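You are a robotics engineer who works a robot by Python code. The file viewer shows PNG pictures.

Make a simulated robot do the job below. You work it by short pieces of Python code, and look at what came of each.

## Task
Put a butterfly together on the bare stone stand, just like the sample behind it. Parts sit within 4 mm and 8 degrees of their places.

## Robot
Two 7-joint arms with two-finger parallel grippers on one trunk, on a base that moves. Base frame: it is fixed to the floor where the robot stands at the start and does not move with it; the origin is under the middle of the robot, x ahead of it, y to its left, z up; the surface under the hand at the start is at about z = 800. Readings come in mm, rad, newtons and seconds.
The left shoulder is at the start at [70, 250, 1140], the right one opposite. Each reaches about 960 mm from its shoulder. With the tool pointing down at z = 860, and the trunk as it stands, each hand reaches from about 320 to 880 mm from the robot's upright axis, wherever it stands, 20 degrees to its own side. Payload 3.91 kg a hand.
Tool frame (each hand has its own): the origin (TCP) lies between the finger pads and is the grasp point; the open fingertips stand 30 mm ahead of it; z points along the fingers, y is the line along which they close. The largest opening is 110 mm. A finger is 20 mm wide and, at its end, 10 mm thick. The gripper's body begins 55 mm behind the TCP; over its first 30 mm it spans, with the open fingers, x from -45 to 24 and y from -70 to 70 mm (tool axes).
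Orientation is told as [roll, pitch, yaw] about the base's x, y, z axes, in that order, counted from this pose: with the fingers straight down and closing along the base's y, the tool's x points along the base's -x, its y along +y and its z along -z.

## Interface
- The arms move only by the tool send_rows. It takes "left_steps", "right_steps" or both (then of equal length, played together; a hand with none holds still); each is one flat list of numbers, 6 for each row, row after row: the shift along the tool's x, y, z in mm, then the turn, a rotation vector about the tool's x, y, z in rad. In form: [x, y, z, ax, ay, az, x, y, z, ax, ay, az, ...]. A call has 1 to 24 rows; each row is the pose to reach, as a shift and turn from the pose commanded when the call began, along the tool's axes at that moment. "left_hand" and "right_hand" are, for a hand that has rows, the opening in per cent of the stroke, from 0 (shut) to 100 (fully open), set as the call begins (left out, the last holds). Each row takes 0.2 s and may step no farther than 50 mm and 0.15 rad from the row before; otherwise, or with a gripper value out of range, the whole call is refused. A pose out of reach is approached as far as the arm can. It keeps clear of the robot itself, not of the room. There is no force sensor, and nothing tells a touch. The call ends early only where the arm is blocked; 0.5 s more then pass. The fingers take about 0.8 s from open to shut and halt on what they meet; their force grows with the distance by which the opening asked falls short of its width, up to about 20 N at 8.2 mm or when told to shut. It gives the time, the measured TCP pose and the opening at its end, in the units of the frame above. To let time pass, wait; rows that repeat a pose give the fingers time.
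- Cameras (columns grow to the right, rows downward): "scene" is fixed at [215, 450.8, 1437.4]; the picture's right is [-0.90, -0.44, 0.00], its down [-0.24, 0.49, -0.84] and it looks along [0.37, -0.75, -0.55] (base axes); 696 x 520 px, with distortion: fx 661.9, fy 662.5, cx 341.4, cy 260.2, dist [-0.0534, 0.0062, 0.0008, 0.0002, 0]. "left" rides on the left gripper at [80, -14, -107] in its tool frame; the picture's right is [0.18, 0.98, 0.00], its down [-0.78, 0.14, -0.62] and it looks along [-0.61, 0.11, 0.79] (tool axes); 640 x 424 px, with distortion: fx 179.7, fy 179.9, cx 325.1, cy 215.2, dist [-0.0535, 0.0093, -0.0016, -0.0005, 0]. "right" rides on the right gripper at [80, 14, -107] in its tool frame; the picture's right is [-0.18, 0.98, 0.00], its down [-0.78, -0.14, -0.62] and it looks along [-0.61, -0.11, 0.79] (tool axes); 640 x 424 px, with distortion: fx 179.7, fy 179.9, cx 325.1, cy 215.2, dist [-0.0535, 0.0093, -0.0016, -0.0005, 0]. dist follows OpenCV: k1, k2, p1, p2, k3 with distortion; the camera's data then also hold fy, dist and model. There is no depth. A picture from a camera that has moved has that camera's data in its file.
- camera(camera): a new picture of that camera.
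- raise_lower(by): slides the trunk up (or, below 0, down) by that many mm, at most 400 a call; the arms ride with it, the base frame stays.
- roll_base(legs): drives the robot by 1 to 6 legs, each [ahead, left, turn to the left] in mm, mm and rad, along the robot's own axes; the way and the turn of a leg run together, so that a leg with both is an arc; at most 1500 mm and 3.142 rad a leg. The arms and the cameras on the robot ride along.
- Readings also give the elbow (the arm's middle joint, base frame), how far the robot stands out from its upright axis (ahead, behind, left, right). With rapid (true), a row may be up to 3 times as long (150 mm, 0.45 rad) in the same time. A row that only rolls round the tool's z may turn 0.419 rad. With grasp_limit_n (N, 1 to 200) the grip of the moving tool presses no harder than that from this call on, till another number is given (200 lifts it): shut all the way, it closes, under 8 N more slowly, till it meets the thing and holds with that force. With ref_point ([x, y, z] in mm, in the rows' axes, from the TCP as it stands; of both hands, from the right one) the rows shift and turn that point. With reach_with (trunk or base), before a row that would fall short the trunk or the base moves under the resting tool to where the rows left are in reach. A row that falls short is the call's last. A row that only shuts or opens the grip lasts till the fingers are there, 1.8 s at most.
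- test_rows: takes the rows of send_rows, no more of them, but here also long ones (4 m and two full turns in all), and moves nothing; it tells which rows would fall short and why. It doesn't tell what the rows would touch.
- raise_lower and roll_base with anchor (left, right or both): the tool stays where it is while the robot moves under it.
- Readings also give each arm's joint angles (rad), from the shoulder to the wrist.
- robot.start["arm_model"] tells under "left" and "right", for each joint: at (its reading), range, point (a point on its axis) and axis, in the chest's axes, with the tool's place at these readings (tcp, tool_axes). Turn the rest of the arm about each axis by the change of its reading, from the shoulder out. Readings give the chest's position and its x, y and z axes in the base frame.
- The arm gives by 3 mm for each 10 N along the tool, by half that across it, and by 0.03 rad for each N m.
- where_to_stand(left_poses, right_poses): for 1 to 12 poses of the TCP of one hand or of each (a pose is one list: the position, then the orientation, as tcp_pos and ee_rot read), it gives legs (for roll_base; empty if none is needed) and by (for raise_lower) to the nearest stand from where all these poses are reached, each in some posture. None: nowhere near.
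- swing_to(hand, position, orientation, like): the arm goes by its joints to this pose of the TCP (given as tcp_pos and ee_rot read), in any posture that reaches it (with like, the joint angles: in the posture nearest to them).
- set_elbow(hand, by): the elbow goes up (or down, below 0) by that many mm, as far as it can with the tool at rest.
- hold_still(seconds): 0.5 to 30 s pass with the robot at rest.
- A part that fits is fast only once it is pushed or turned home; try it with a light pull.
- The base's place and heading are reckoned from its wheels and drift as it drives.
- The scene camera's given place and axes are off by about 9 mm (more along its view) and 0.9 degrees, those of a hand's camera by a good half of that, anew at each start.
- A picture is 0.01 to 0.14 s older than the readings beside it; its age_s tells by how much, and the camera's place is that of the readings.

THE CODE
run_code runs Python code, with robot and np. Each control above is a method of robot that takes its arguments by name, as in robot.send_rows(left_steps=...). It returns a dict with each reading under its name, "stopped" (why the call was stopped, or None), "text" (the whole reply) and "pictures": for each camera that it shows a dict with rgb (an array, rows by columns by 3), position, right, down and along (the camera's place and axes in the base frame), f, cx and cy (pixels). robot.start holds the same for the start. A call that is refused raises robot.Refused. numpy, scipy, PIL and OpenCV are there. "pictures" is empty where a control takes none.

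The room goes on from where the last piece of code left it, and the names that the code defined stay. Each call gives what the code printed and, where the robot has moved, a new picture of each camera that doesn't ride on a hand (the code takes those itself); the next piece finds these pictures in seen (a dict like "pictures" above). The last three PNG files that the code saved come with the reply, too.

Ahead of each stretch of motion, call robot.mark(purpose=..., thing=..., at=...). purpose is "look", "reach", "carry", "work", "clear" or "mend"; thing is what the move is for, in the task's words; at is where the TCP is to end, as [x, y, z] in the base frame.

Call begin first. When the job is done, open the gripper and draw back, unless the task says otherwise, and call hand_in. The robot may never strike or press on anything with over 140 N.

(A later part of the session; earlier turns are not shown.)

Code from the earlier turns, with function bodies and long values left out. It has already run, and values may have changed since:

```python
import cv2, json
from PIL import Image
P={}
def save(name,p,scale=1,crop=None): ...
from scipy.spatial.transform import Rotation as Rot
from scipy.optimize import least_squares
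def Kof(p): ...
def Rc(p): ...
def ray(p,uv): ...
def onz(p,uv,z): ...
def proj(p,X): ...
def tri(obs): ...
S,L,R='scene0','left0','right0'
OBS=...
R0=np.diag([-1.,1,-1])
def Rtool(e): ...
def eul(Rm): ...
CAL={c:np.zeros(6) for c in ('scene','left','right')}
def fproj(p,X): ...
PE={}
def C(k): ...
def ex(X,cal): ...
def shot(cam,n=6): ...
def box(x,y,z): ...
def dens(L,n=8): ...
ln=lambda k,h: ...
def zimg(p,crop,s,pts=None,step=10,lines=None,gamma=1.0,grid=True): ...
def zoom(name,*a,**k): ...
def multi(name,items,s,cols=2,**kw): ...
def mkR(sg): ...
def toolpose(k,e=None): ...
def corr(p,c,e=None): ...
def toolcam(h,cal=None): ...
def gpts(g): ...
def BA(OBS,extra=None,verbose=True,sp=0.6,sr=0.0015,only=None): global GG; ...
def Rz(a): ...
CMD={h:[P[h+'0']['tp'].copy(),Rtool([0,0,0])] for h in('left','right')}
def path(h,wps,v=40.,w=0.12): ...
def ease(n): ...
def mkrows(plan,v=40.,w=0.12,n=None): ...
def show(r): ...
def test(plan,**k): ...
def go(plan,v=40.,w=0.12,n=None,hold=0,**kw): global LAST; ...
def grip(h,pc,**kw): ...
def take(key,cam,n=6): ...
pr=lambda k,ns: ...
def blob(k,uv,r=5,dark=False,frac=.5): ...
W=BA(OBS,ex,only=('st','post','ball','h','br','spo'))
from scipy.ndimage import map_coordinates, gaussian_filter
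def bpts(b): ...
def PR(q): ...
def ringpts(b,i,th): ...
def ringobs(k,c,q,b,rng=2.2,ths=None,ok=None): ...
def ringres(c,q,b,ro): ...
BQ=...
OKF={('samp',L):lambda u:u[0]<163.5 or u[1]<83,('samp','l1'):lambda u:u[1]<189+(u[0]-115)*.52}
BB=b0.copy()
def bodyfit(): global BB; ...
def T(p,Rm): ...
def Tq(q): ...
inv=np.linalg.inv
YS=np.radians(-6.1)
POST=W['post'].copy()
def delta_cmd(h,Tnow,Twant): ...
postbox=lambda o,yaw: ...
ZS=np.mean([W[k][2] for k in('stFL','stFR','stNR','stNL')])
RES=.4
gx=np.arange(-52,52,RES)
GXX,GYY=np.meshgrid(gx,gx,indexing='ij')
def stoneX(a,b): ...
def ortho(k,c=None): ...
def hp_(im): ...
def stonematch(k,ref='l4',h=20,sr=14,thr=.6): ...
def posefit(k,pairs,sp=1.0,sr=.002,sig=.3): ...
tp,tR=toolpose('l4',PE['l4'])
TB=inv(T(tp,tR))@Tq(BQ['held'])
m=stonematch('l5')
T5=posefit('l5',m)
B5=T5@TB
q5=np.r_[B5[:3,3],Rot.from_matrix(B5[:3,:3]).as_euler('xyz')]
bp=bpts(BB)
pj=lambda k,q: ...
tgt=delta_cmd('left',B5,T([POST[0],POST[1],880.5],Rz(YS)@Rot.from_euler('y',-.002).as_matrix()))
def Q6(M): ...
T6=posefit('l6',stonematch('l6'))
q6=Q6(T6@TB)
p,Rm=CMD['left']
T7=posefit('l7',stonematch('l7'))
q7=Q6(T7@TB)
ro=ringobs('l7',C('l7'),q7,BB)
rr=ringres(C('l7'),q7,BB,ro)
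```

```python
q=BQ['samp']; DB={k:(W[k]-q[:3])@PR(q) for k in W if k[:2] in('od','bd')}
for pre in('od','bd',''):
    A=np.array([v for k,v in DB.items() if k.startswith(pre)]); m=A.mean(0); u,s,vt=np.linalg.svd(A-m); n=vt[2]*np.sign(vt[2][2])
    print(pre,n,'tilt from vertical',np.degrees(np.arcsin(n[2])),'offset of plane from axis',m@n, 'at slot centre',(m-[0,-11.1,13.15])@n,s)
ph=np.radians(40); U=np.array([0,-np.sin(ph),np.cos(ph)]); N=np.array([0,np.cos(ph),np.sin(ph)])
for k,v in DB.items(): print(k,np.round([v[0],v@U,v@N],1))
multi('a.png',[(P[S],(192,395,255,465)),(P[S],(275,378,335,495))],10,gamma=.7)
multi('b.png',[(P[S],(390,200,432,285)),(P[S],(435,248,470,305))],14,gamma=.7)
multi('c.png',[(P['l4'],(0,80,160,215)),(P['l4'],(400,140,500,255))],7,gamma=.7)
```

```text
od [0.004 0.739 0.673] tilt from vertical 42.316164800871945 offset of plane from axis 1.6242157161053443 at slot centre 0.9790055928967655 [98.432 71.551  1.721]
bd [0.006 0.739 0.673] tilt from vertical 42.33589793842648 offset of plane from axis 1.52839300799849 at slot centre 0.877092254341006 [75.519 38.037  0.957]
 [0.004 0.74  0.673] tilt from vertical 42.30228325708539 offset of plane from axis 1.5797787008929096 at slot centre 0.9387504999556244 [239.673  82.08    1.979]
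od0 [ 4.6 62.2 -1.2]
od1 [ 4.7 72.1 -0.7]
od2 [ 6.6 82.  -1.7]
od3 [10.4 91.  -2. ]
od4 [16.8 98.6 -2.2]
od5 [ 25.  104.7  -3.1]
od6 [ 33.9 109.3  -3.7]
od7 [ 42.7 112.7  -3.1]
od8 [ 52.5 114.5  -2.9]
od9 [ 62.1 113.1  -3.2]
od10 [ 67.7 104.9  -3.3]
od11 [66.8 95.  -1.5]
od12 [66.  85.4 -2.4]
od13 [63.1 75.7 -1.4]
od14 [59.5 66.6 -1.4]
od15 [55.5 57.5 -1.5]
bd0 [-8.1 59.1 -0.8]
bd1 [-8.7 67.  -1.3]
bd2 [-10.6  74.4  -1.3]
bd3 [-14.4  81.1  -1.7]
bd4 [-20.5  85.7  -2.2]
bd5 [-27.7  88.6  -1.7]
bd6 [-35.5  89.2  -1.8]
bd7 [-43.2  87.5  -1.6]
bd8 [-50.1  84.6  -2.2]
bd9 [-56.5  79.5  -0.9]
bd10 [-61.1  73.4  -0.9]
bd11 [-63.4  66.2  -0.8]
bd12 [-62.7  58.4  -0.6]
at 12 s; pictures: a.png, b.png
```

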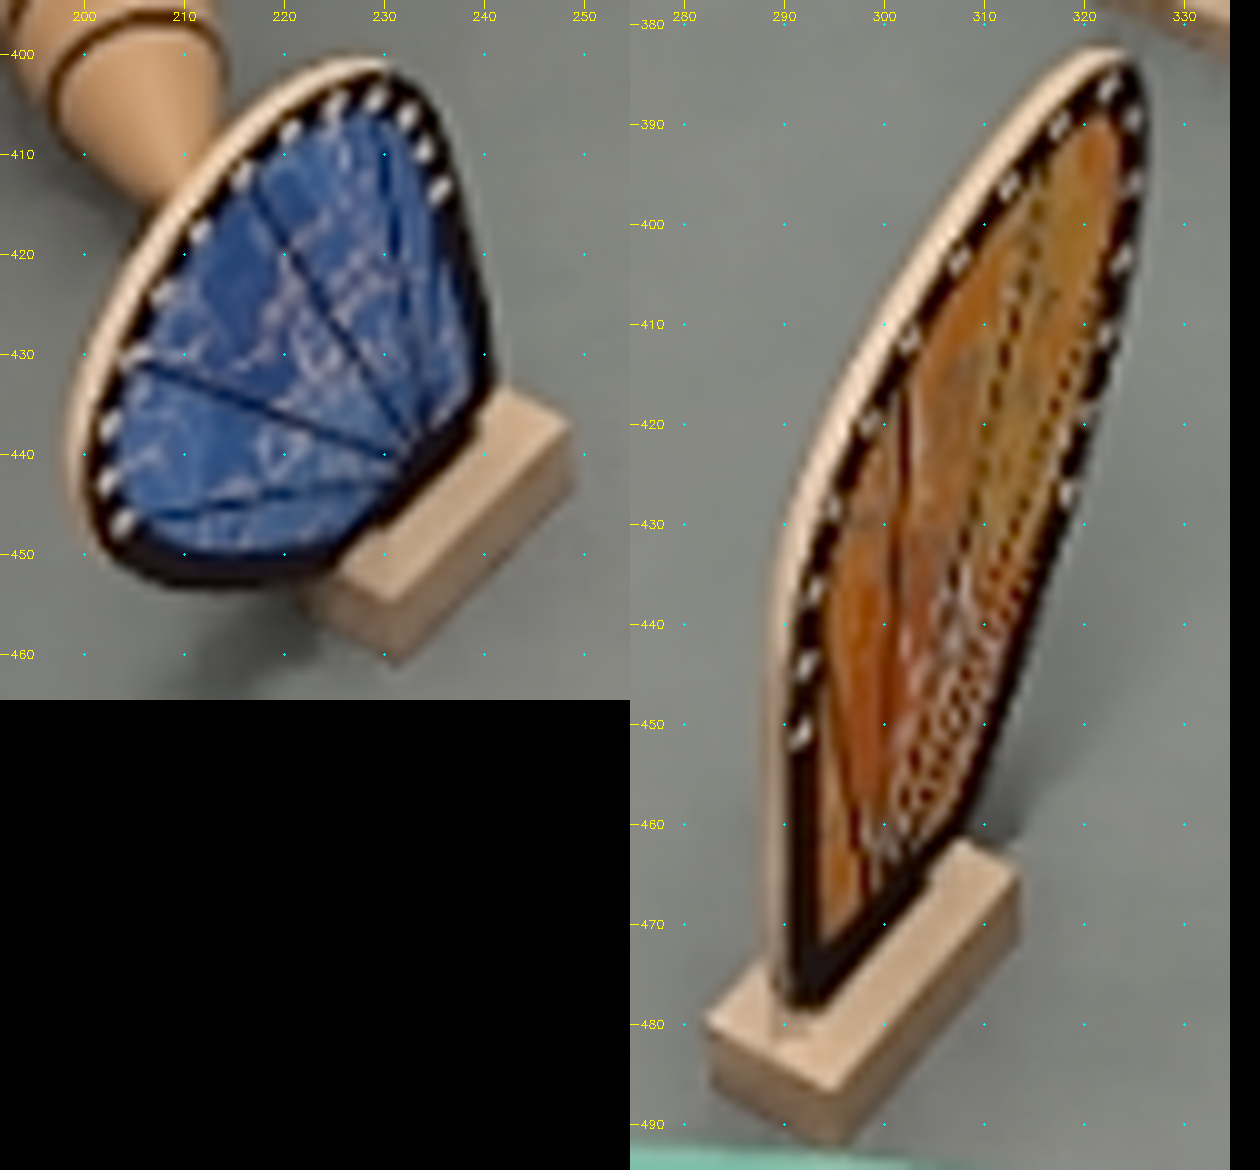

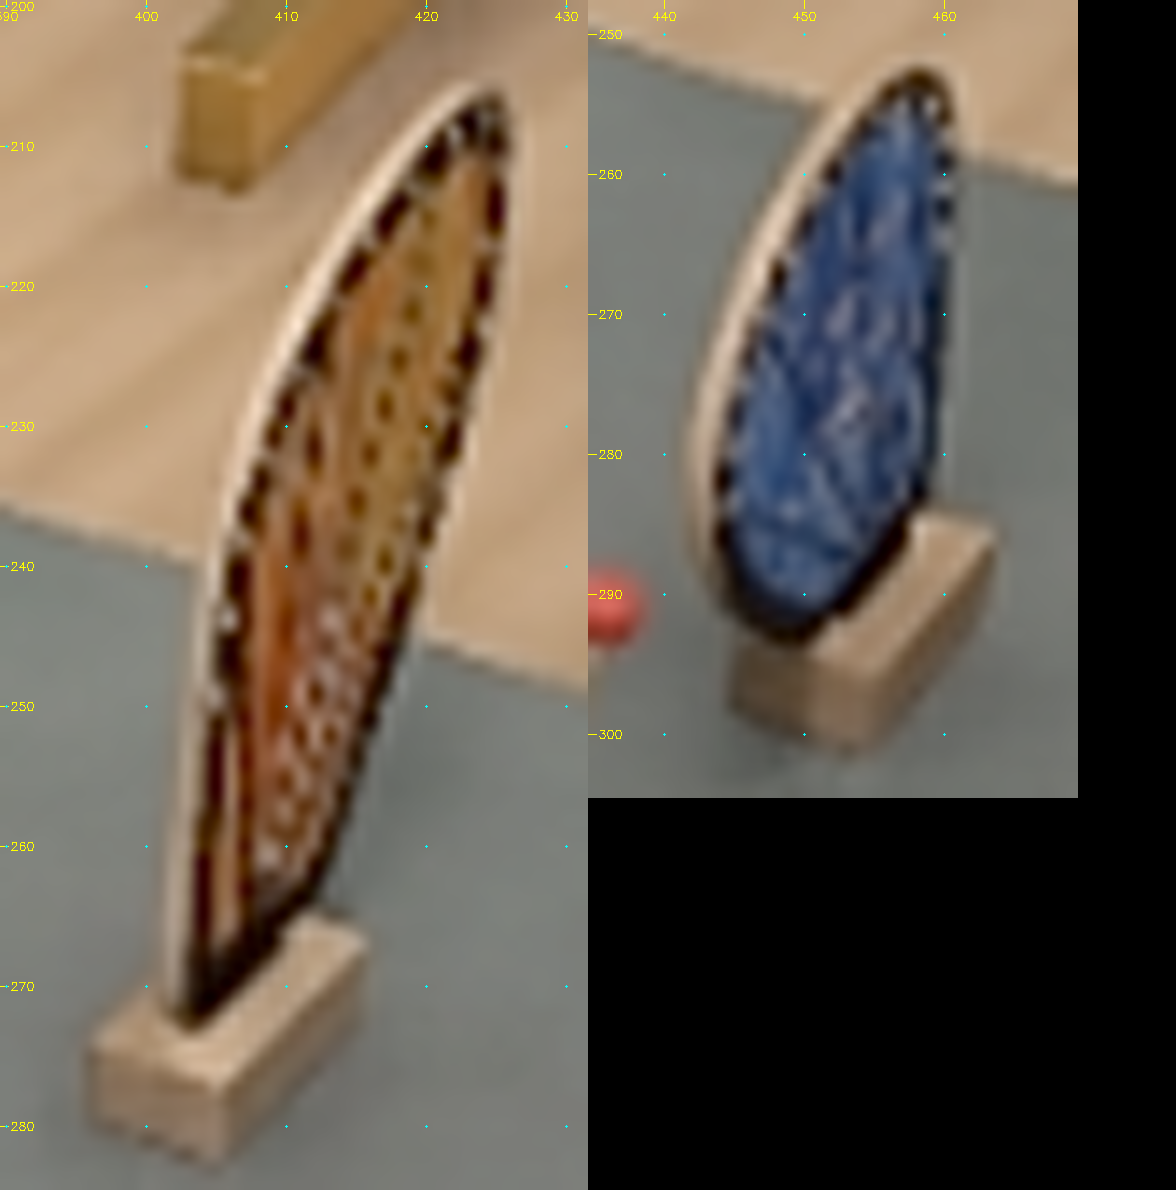

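```python
ph=np.radians(42.3); U=np.array([0,-np.sin(ph),np.cos(ph)]); N=np.array([0,np.cos(ph),np.sin(ph)])
WD={k:np.array([v[0],v@U]) for k,v in DB.items()}
def sampdots(side,ph,off):
    u=np.array([0,side*np.sin(ph),np.cos(ph)]); n=np.array([0,-side*np.cos(ph),np.sin(ph)])
    A=np.array(list(WD.values())); X=A[:,:1]*[1,0,0]+A[:,1:]*u+off*n
    return X@PR(BQ['samp']).T+BQ['samp'][:3]
def vis(k,X):
    c=C(k); Xc=(X-c['position'])@np.array([c['right'],c['down'],c['along']]).T; ok=(Xc[:,2]>1)&(np.hypot(Xc[:,0],Xc[:,1])<2.3*Xc[:,2]); return fproj(c,X[ok])
multi('a.png',[(P['l2'],(0,150,300,424),{'pts':vis('l2',sampdots(1,ph,-2))})],4,cols=1,gamma=.6)
multi('b.png',[(P[S],(180,232,290,295),{'pts':vis(S,sampdots(1,ph,-2))})],13,cols=1,gamma=.6)
multi('c.png',[(P[L],(150,80,200,190),{'pts':vis(L,sampdots(1,ph,2))}),(P['l1'],(100,180,180,265),{'pts':vis('l1',sampdots(1,ph,-2))})],10,gamma=.6)
```

```text
at 12 s; pictures: a.png, b.png, c.png
```

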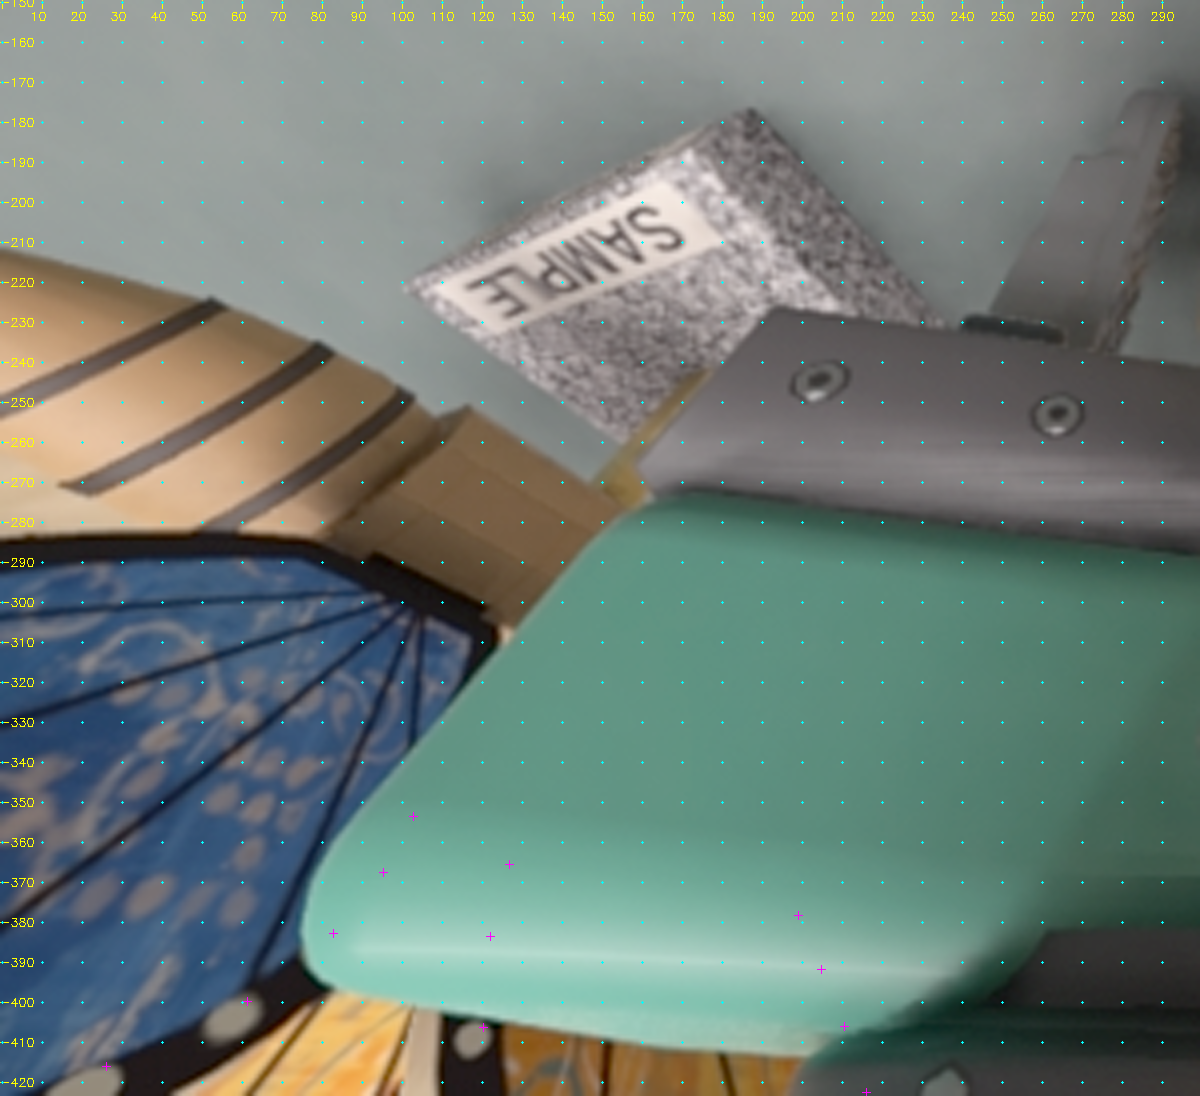

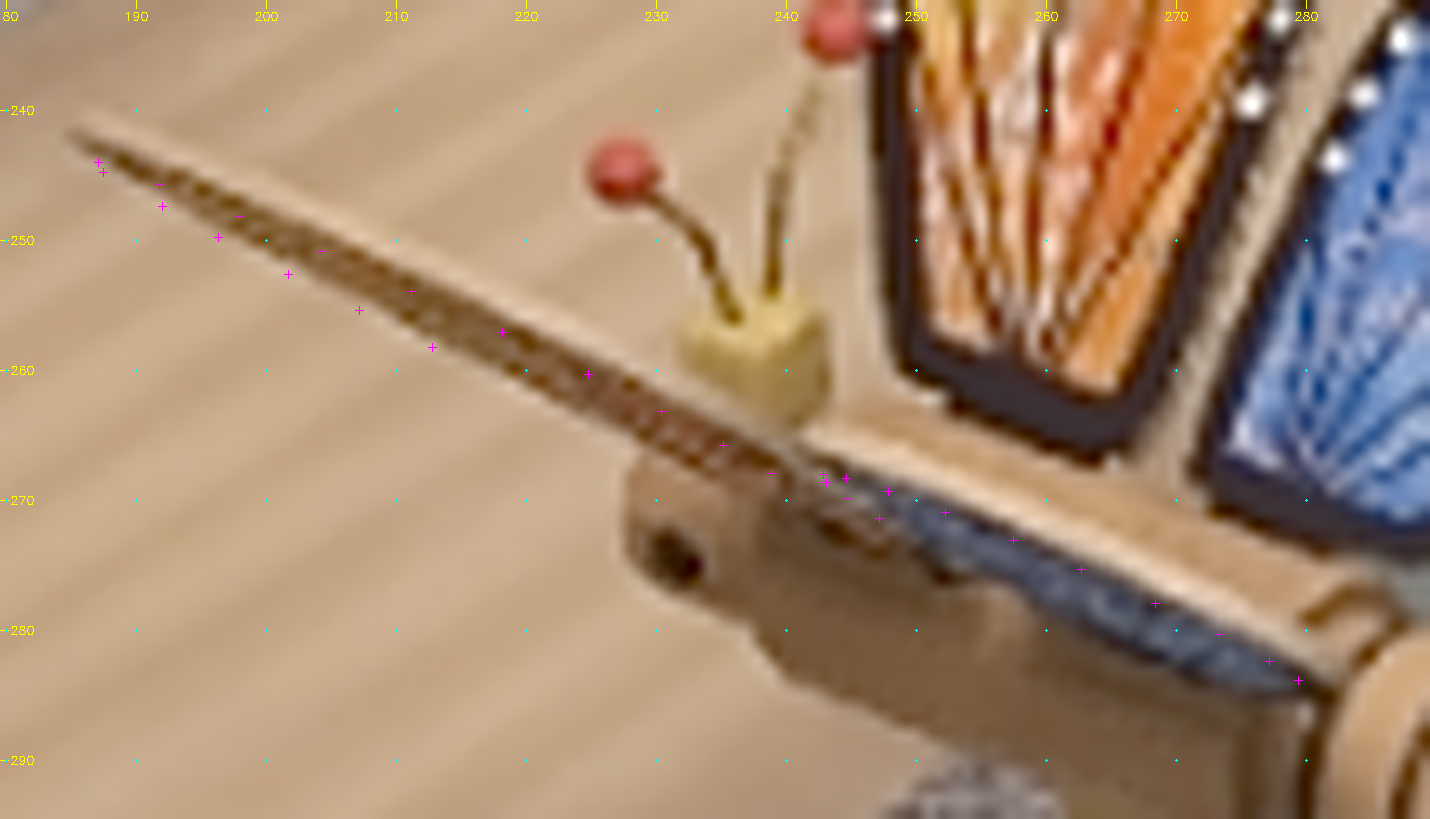

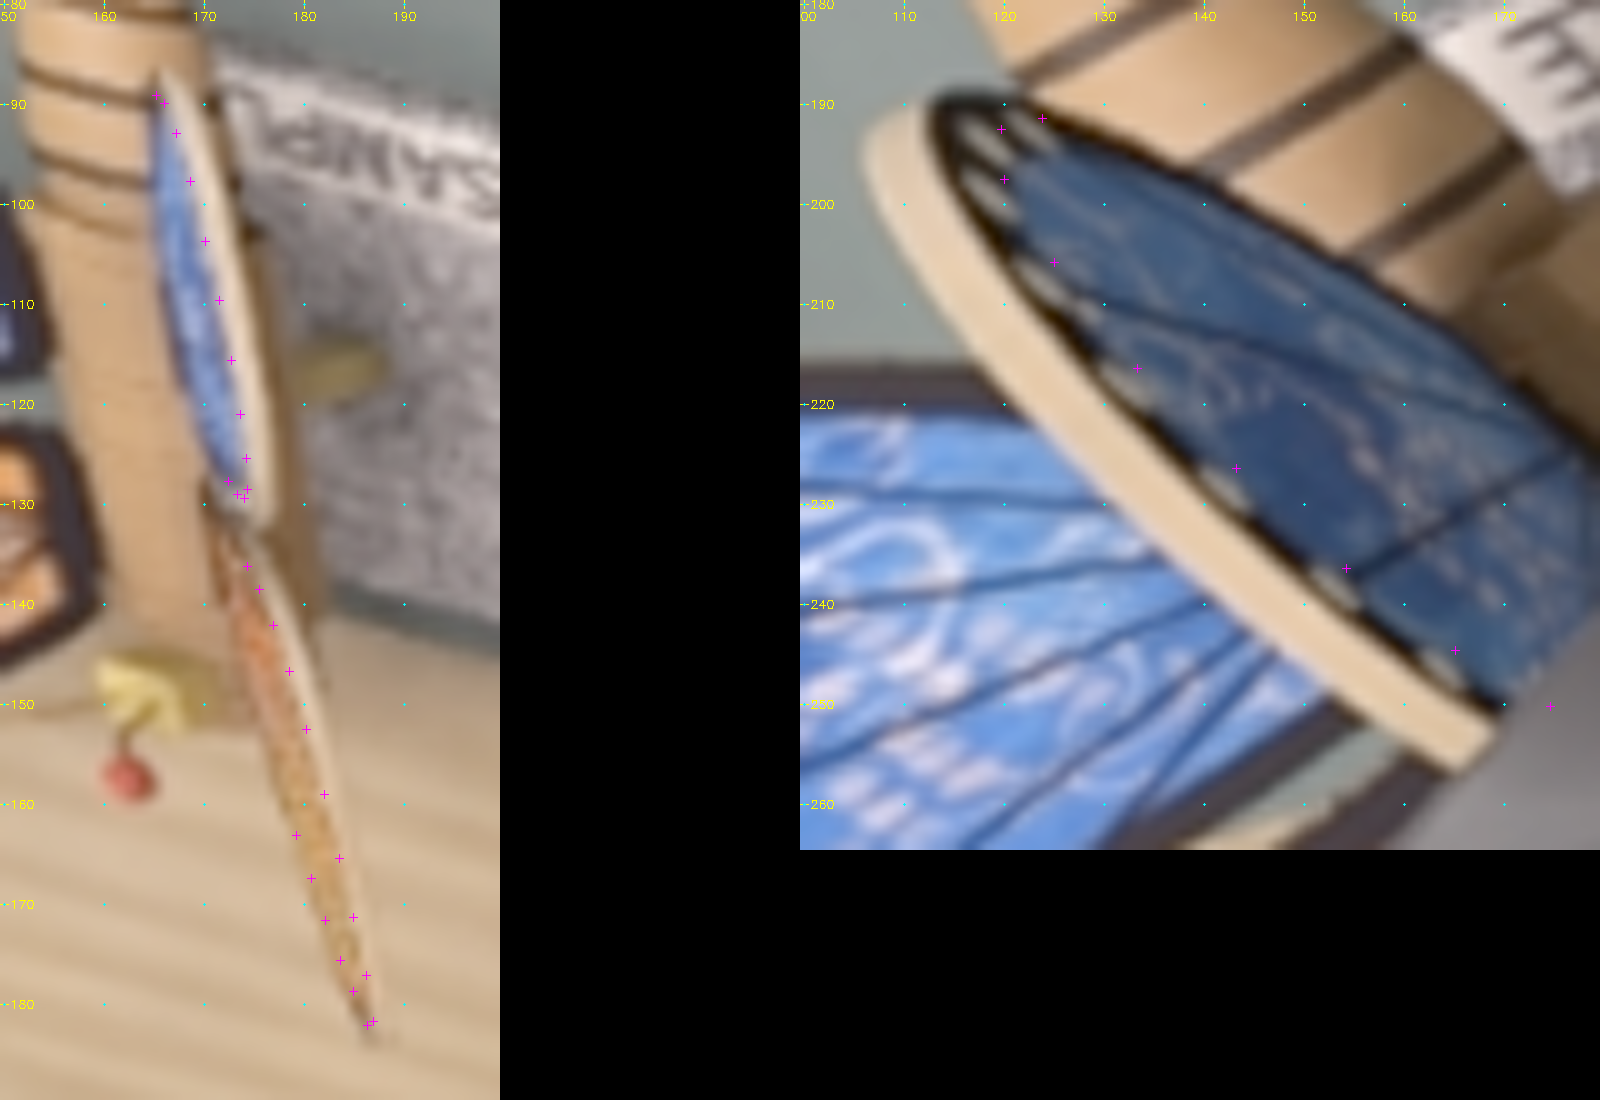

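```python
ON=['od%d'%i for i in range(16)]; BNm=['bd%d'%i for i in range(13)]; DN=ON+BNm
XC={k:(18. if k[0]=='o' else -18.) for k in DN}
# wing frame: x forward, z outward from the body's axis, y normal; origin on the axis at the tab's middle
def Tslot(side,front,ph): return T([18. if front else -18.,0,0],Rot.from_euler('x',-side*ph).as_matrix())
SO=[(-1,c,k,OBS[k][c]) for k in DN for c in OBS[k]]
SO+=[(1,'l1','bd%d'%i,uv) for i,uv in zip(range(12,4,-1),[(122.7,192.7),(118,193.6),(118.3,198.8),(123.5,207.2),(132,218.2),(142,228.4),(153,238.3),(163.6,246.5)])]
SO+=[(1,'l2','bd3',(57.5,404)),(1,'l2','od2',(116.7,409.5))]
lb=[(235.5,413.4),(234,409.5),(232.3,406),(229.2,404.3),(225.1,405),(220.7,407.7),(215.8,412.1),(211.5,417.7),(207.7,424),(204.7,430.4),(202.6,437),(202.3,442.7),(203.8,446.8)]
lo=[(291.6,451),(292,444),(292.9,436.5),(294.9,428.3),(298.3,419.8),(302.5,411.6),(307.4,403.6),(312.4,396.2),(317.5,390.3),(322.3,386.2),(324.9,389.2),(324.9,395.6),(323.7,403.4),(322.2,411),(320.3,419),(318.3,426.8)]
WO={'LB':[(S,k,blob(S,uv,2,frac=.6)) for k,uv in zip(BNm,lb)],'LO':[(S,k,blob(S,uv,2,frac=.6)) for k,uv in zip(ON,lo)]}
def hold0(n):
    a,b=W['h%s_NL'%n],W['h%s_NR'%n]; m=(a+b)/2+Rz(YS)@[9,0,0]; return np.array([m[0],m[1],819.2-17,0,0,YS-np.pi/2])
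WQ={n:hold0(n) for n in('LB','LO','RB','RO')}
def face(c,M,xz,t):
    sg=np.sign((c['position']-M[:3,3])@M[:3,1]); xz=np.atleast_2d(xz)
    return np.c_[xz[:,0],np.full(len(xz),sg*t/2),xz[:,1]]@M[:3,:3].T+M[:3,3]
D0=np.array([WD[k]-[XC[k],0] for k in DN]); cams={k:C(k) for k in P if k in(S,L,'l1','l2','l4',R)}
ROs={k:ringobs(k,cams[k],BQ['samp'],BB,ok=OKF.get(('samp',k))) for k in(S,L)}
def f(x,det=False):
    ph,t=x[:2]; qs=x[2:8]; D=dict(zip(DN,x[8:66].reshape(-1,2))); wq={'LB':x[66:72],'LO':x[72:78]}; r=[[(t-4)/.7],qs[3:5]/.002,[(qs[2]-881.6)/.4]]; out=[]
    for side,c,k,uv in SO: out.append(fproj(cams[c],face(cams[c],Tq(qs)@Tslot(side,k[0]=='o',ph),D[k],t))[0]-uv)
    for n in wq:
        for c,k,uv in WO[n]: out.append(fproj(cams[c],face(cams[c],Tq(wq[n]),D[k],t))[0]-uv)
        r.append((wq[n]-hold0(n))/[.6,1.5,3,.02,.02,.015])
    for k in ROs: r.append(ringres(cams[k],qs,BB,ROs[k])/.5)
    r.append((fproj(cams[S],bpts(BB)['eL']@PR(qs).T+qs[:3])[0]-(231.4,274.3))/.3)
    if det: return np.array(out)
    return np.concatenate(r+[np.ravel(out)/.3])
s=least_squares(f,np.r_[np.radians(42),4,BQ['samp'],D0.ravel(),WQ['LB'],WQ['LO']],loss='soft_l1',x_scale='jac')
sd=np.sqrt(np.diag(np.linalg.inv(s.jac.T@s.jac)))
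print(np.degrees(s.x[0]),np.degrees(sd[0]),s.x[1],sd[1],s.x[2:8],s.cost)
print(s.x[66:72],hold0('LB'),'\n',s.x[72:78],hold0('LO')); o=f(s.x,True); print(o[71:81].round(1).tolist(),np.abs(o).mean(0))
WDOT=dict(zip(DN,s.x[8:66].reshape(-1,2))); PH=s.x[0]; WT=s.x[1]; QS=s.x[2:8]; WQ['LB']=s.x[66:72]; WQ['LO']=s.x[72:78]
print({k:v.round(1).tolist() for k,v in WDOT.items()})
def wortho(k,M,x=(-65,65),z=(-5,125),res=.2,t=None):
    c=C(k); xs=np.arange(x[0],x[1],res); zs=np.arange(z[1],z[0],-res); XX,ZZ=np.meshgrid(xs,zs)
    uv=fproj(c,face(c,M,np.c_[XX.ravel(),ZZ.ravel()],WT if t is None else t))
    im=cv2.remap(P[k]['rgb'],uv[:,0].reshape(XX.shape).astype(np.float32),uv[:,1].reshape(XX.shape).astype(np.float32),cv2.INTER_CUBIC)
    im=(255*(im/255.)**.7).astype(np.uint8)
    for a in range(-60,70,10):
        for b in range(-10,130,10):
            u,v=int((a-x[0])/res),int((z[1]-b)/res); cv2.circle(im,(u,v),1,(0,255,255),-1)
            if a==0: cv2.putText(im,str(b),(2,v+4),0,.4,(255,255,0))
            if b==10: cv2.putText(im,str(a),(u-8,12),0,.4,(255,255,0))
    return im
Image.fromarray(np.vstack([np.hstack([wortho(S,Tq(QS)@Tslot(-1,1,PH)),wortho(S,Tq(WQ['LO']))]),np.hstack([wortho('l2',Tq(QS)@Tslot(1,0,PH)),wortho(S,Tq(WQ['LB']))])])).save('a.png')
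```

```text
41.96826447707824 0.1602840259420108 2.5899546213144506 0.4151130501934825 [ 666.997 -195.265  882.436    0.001    0.      -0.109] 61.46067359180543
[570.491  32.791 802.986  -0.002  -0.061  -1.68 ] [570.428  33.142 802.2     0.      0.     -1.677] 
 [478.837  36.467 801.231  -0.048   0.056  -1.722] [480.571  37.435 802.2     0.      0.     -1.677]
[[-0.1, -0.1], [0.2, 0.1], [0.1, 0.1], [-0.1, 0.3], [-0.1, -0.2], [-0.2, -0.1], [-0.2, 0.0], [0.1, -0.1], [0.0, -0.0], [0.2, -0.0]] [0.176 0.116]
{'od0': [-13.2, 62.2], 'od1': [-12.8, 72.1], 'od2': [-11.6, 82.1], 'od3': [-7.3, 91.2], 'od4': [-1.0, 98.7], 'od5': [6.7, 104.6], 'od6': [15.7, 109.4], 'od7': [24.9, 112.9], 'od8': [34.9, 114.4], 'od9': [44.3, 113.0], 'od10': [49.8, 104.9], 'od11': [49.7, 95.0], 'od12': [48.0, 85.4], 'od13': [45.3, 75.8], 'od14': [41.3, 66.4], 'od15': [37.3, 57.4], 'bd0': [10.2, 59.3], 'bd1': [9.4, 67.0], 'bd2': [7.6, 74.6], 'bd3': [3.7, 81.2], 'bd4': [-2.4, 85.7], 'bd5': [-9.4, 88.8], 'bd6': [-17.2, 89.4], 'bd7': [-24.8, 87.7], 'bd8': [-31.8, 84.6], 'bd9': [-38.2, 79.9], 'bd10': [-43.0, 73.7], 'bd11': [-45.2, 66.4], 'bd12': [-44.4, 58.6]}
at 12 s; pictures: a.png
```

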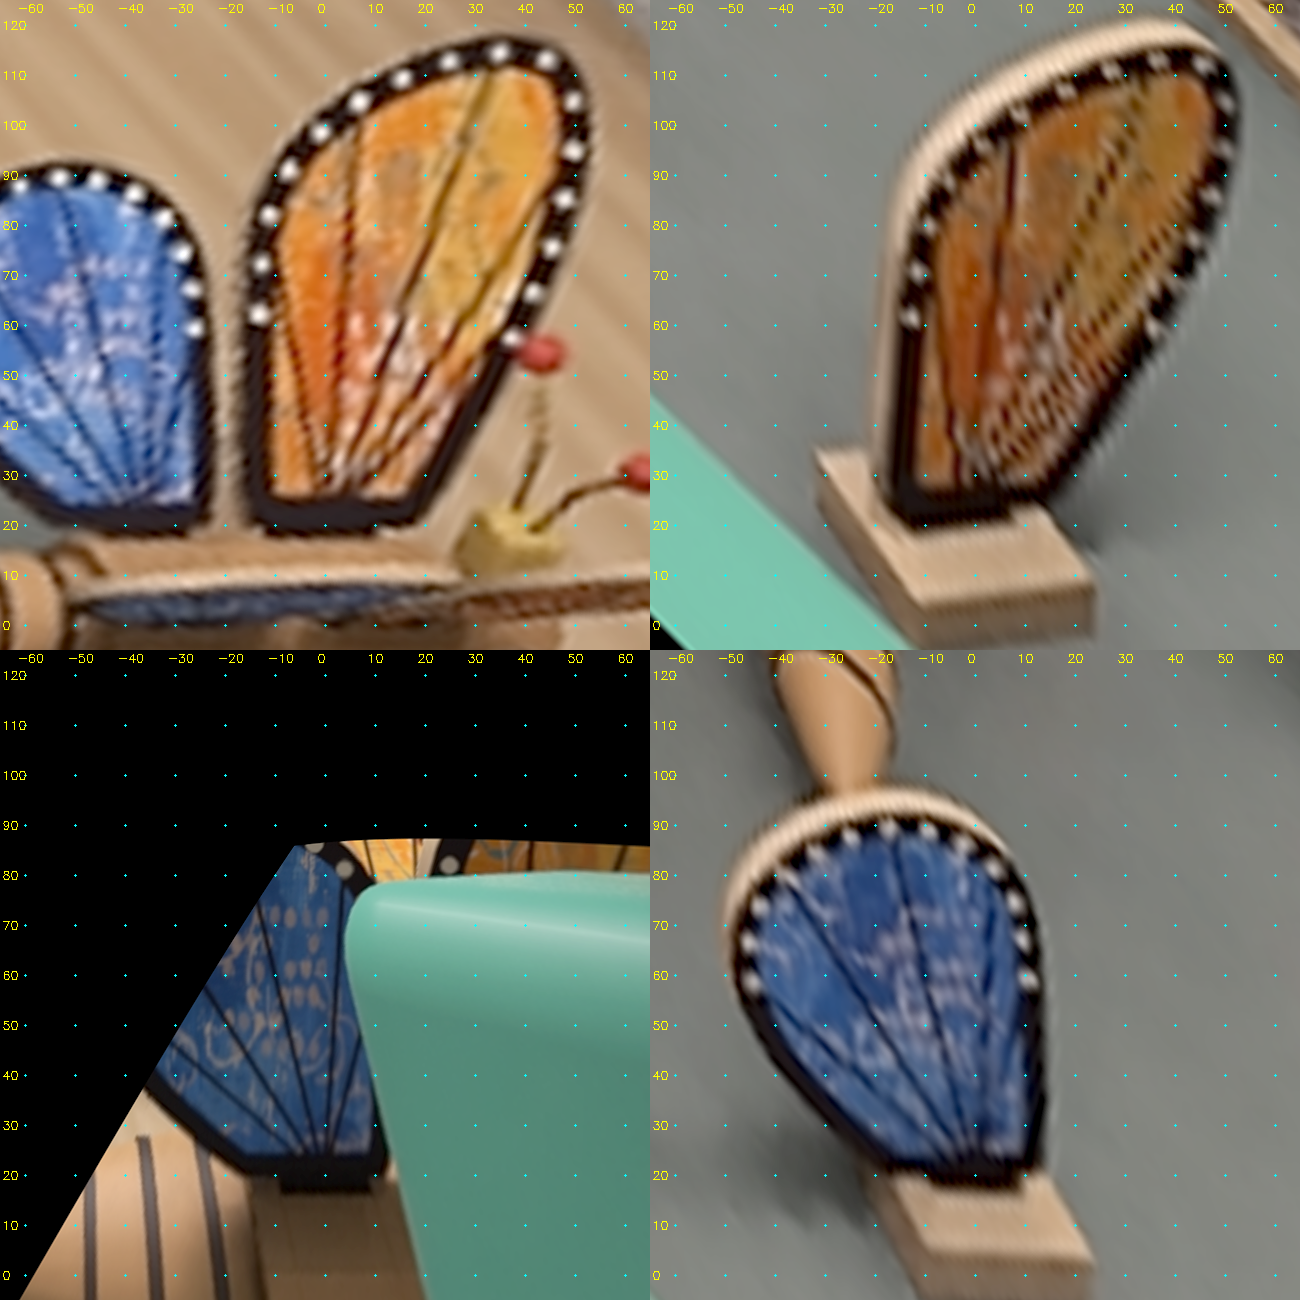

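```python
PH=np.radians(42); WT=3.0
YG=YS-np.pi/2
Rg=Rtool([0,0,YG])
ANT=(W['ballL']+W['ballR'])/2
TBODY=T([472.8,-174.1,881.6],Rz(YS))
def toolon(Mw,x,u): return Mw@T([x,0,u],R0)
pr_=lambda M:(M[:3,3],M[:3,:3])
def longtest(h,poses):
    p0,Rm=CMD[h]; rows=[np.r_[(np.array(p)-p0)@Rm,Rot.from_matrix(Rm.T@Rr).as_rotvec()] for p,Rr in poses]
    print(h,robot.test_rows(**{h+'_steps':np.ravel(rows).tolist()})['text'])
up=lambda M,d:T([0,0,d],np.eye(3))@M
for h,side,ws in(('left',1,('LB','LO')),('right',-1,('RB','RO'))):
    seq=[(CMD[h][0]+[0,0,60 if h=='left' else -20],CMD[h][1])]
    if h=='right': seq+=[(np.r_[ANT[:2],930],Rg),(np.r_[ANT[:2],853],Rg),(np.r_[ANT[:2],960],Rg),([518.5,-179,960],Rg),([518.5,-179,928],Rg),([518.5,-179,1000],Rg)]
    for n in ws:
        g=toolon(Tq(hold0(n)),0,62 if n[1]=='B' else 75); sl=TBODY@Tslot(side,n[1]=='O',PH); u=62 if n[1]=='B' else 75
        seq+=[pr_(up(g,80)),pr_(g),pr_(up(g,80)),pr_(toolon(sl,0,u+60)),pr_(toolon(sl,0,u)),pr_(toolon(sl,0,u+80))]
    longtest(h,seq)
```

```text
left every row is in reach
right right hand would fall short: row 2, 3, 4, 5, 6, 7, 8 (row 2: the arm would meet the other arm; short by 31.0 mm and 0.384 rad; another posture of the arm reaches the last pose; with reach_with the robot looks for a place from which the rows are in reach)
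at 12 s; pictures: scene
```

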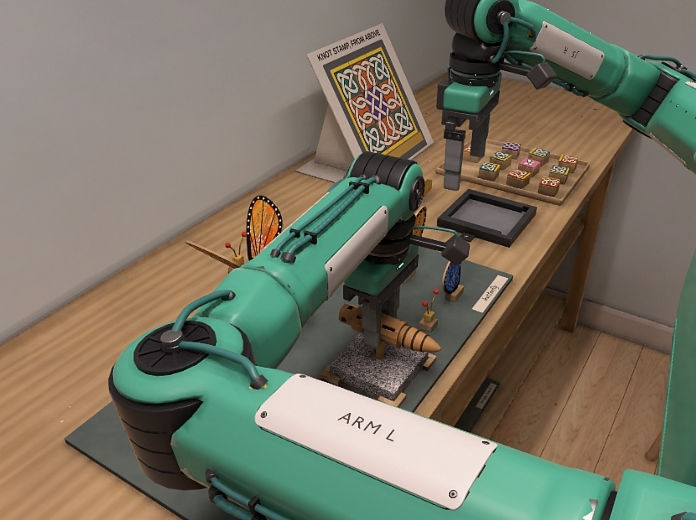

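```python
p,Rm=CMD['left']
robot.mark(purpose='clear',thing='butterfly body',at=[473,-174,965])
r=go({'left':[(p+[0,0,4.2],Rm)]},n=1,hold=2,left_hand=50)
p,Rm=CMD['left']
gLB=toolon(Tq(hold0('LB')),-3,62); print(gLB[:3,3])
pl=[(p+[0,2,60],Rtool([0,0,YS])),([505,-100,985],Rtool([0,0,YS-.5])),([558,15,972],Rtool([0,0,YG+.15])),(gLB[:3,3]+[1,0,72],Rg)]
prr=[([437,-372,1045],Rtool([0,0,-.25])),([440,-335,1000],Rtool([0,0,-1.0])),(np.r_[ANT[:2]+[0,-3],950],Rtool([0,0,YG+.1])),(np.r_[ANT[:2],915],Rg)]
plan={'left':pl,'right':prr}
test(plan,w=.135)
```

```text
t 12.4 stopped None
left [ 473.1 -174.   898.7] [-0.002, 0.01, -0.103] w 54.6 | read-cmd [-0.3  0.1  0.7] [2. 0. 6.] q [1.429, -0.079, -1.555, 1.527, 1.436, -1.59, 1.499]
right [ 436.7 -377.5 1059.2] [0.001, 0.002, 0.0] w 110.0 | read-cmd [-0.8  0.2 -0.2] [ 1.  2. -0.] q [1.117, 1.232, -0.71, 2.159, -1.454, 2.007, -2.253]
[570.747  36.125 864.2  ]
{'left': 17, 'right': 17}
every row is in reach
at 12 s; pictures: scene
```

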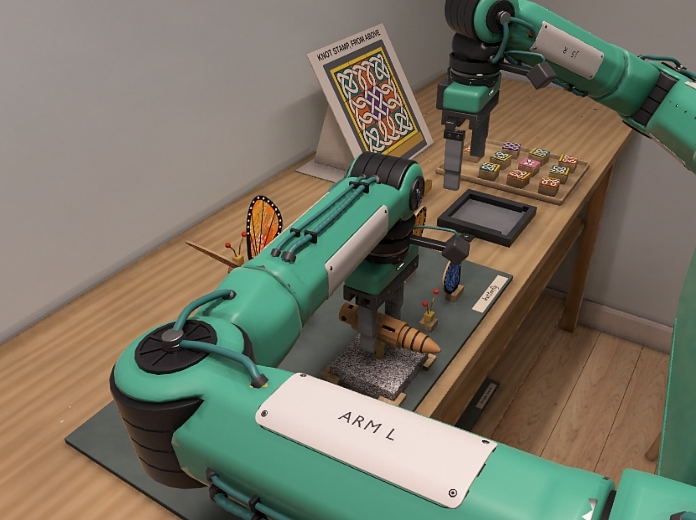

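```python
take('l8','left'); take('r8','right')
robot.mark(purpose='reach',thing='antennae (right hand) and left hind wing (left hand)',at=[444,-291,853])
r=go(plan,w=.135,hold=1,right_hand=32)
take('l9','left'); take('r9','right'); take('s9','scene')
save('a.png',P['l9'],2); save('b.png',P['r9'],2)
```

```text
l8 cam-cmd [-2.6 -0.1 -0.3] read-cmd [-0.3  0.1  0.7] [4.  0.8 5.4]
r8 cam-cmd [ 0.6 -0.4  0.3] read-cmd [-0.8  0.2 -0.2] [1.  2.5 0.6]
t 17.2 stopped None
left [570.1  37.5 937.4] [-0.003, 0.002, -1.673] w 54.6 | read-cmd [-1.6  1.4  1.2] [2. 3. 4.] q [1.466, 0.398, -1.47, 1.693, 1.48, -1.642, -0.386]
right [ 442.4 -291.1  915.7] [0.001, 0.004, -1.677] w 35.2 | read-cmd [-1.7  0.1  0.7] [ 4. -1.  0.] q [1.016, 1.101, -1.037, 2.241, -1.745, 1.738, -0.405]
l9 cam-cmd [-3.5  2.1  0.4] read-cmd [-1.6  1.4  1.2] [2.4 1.1 4.6]
r9 cam-cmd [-1.4  1.8  1. ] read-cmd [-1.7  0.1  0.7] [ 5.9 -0.1  1. ]
at 17 s; pictures: scene, a.png, b.png
```

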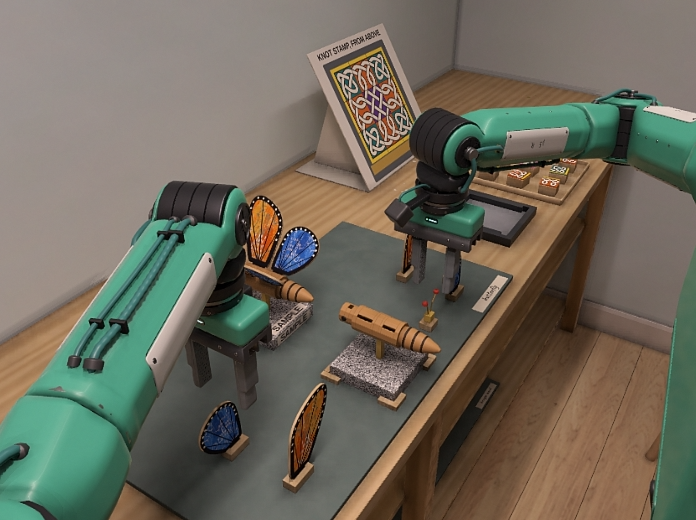

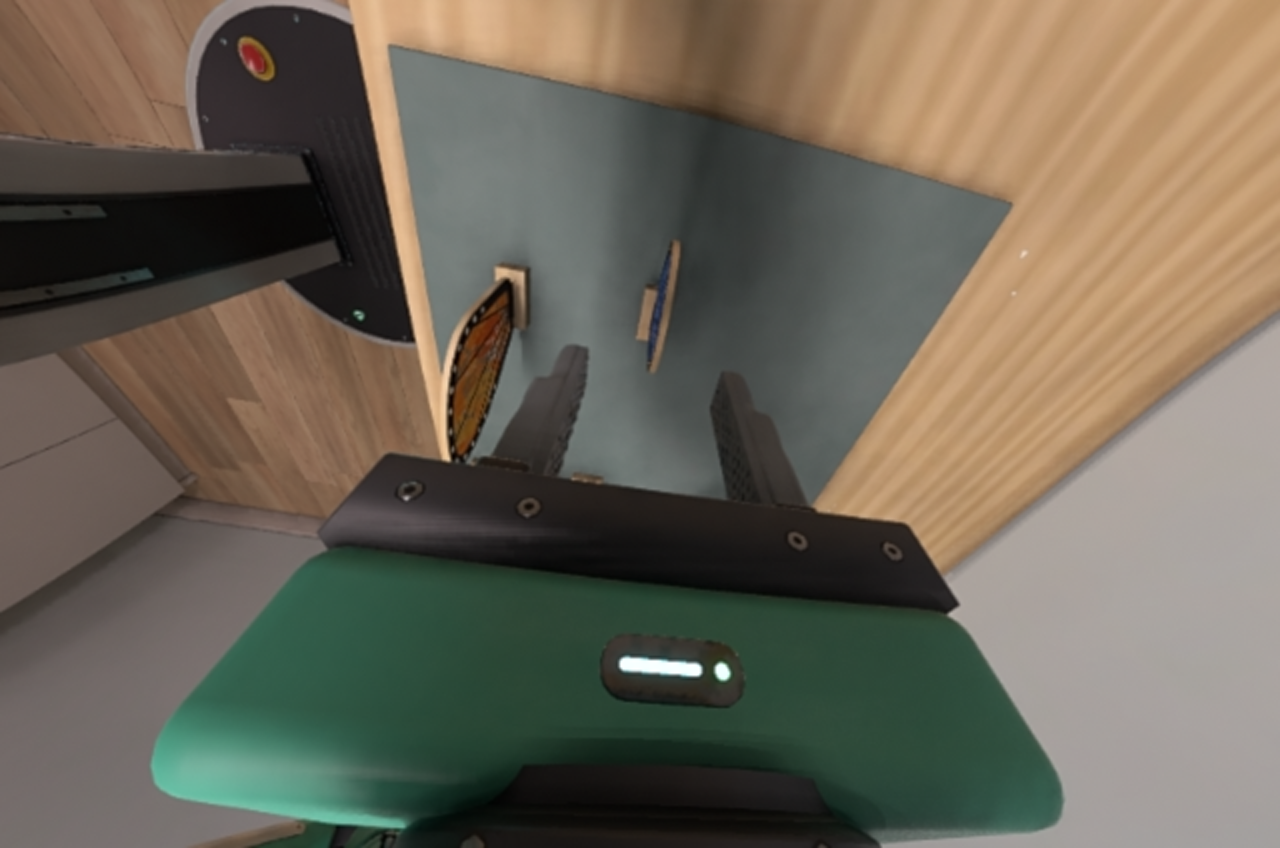

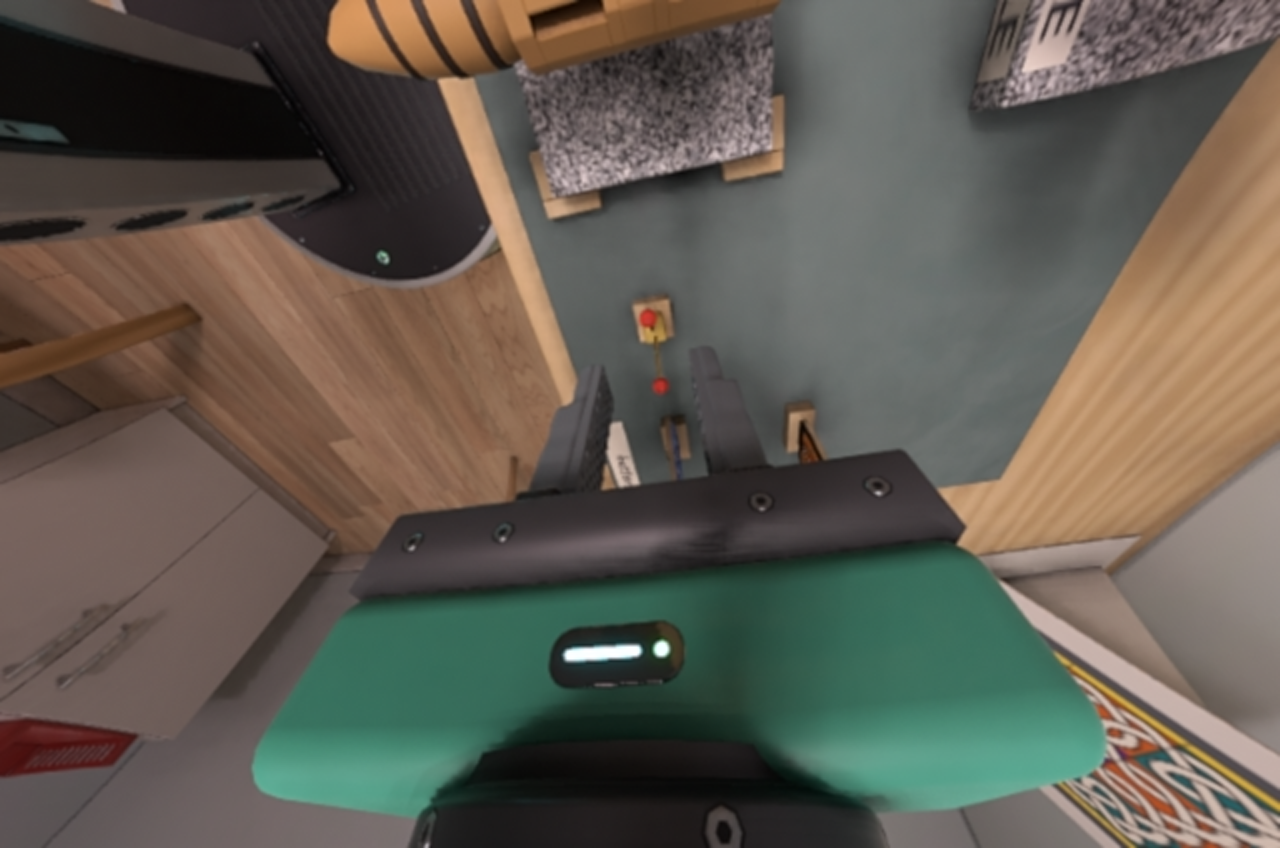

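```python
hk=[k for k in W if k[0]=='h' or k[:4] in('ball','matF','matN') or k[:2] in('st','br')]
multi('a.png',[(P['r9'],(305,140,350,245),{'pts':vis('r9',np.array([W[k] for k in hk]))}),(P['r9'],(380,190,425,240),{'pts':vis('r9',np.array([W[k] for k in hk]))})],11,gamma=.75)
multi('b.png',[(P['r9'],(155,0,400,115),{'pts':vis('r9',np.array([W[k] for k in hk]))})],7,cols=1,gamma=.75)
multi('c.png',[(P['l9'],(212,125,275,240),{'pts':vis('l9',np.array([W[k] for k in hk]))}),(P['l9'],(305,110,355,195),{'pts':vis('l9',np.array([W[k] for k in hk]))})],11,gamma=.7)
```

```text
at 17 s; pictures: a.png, b.png, c.png
```

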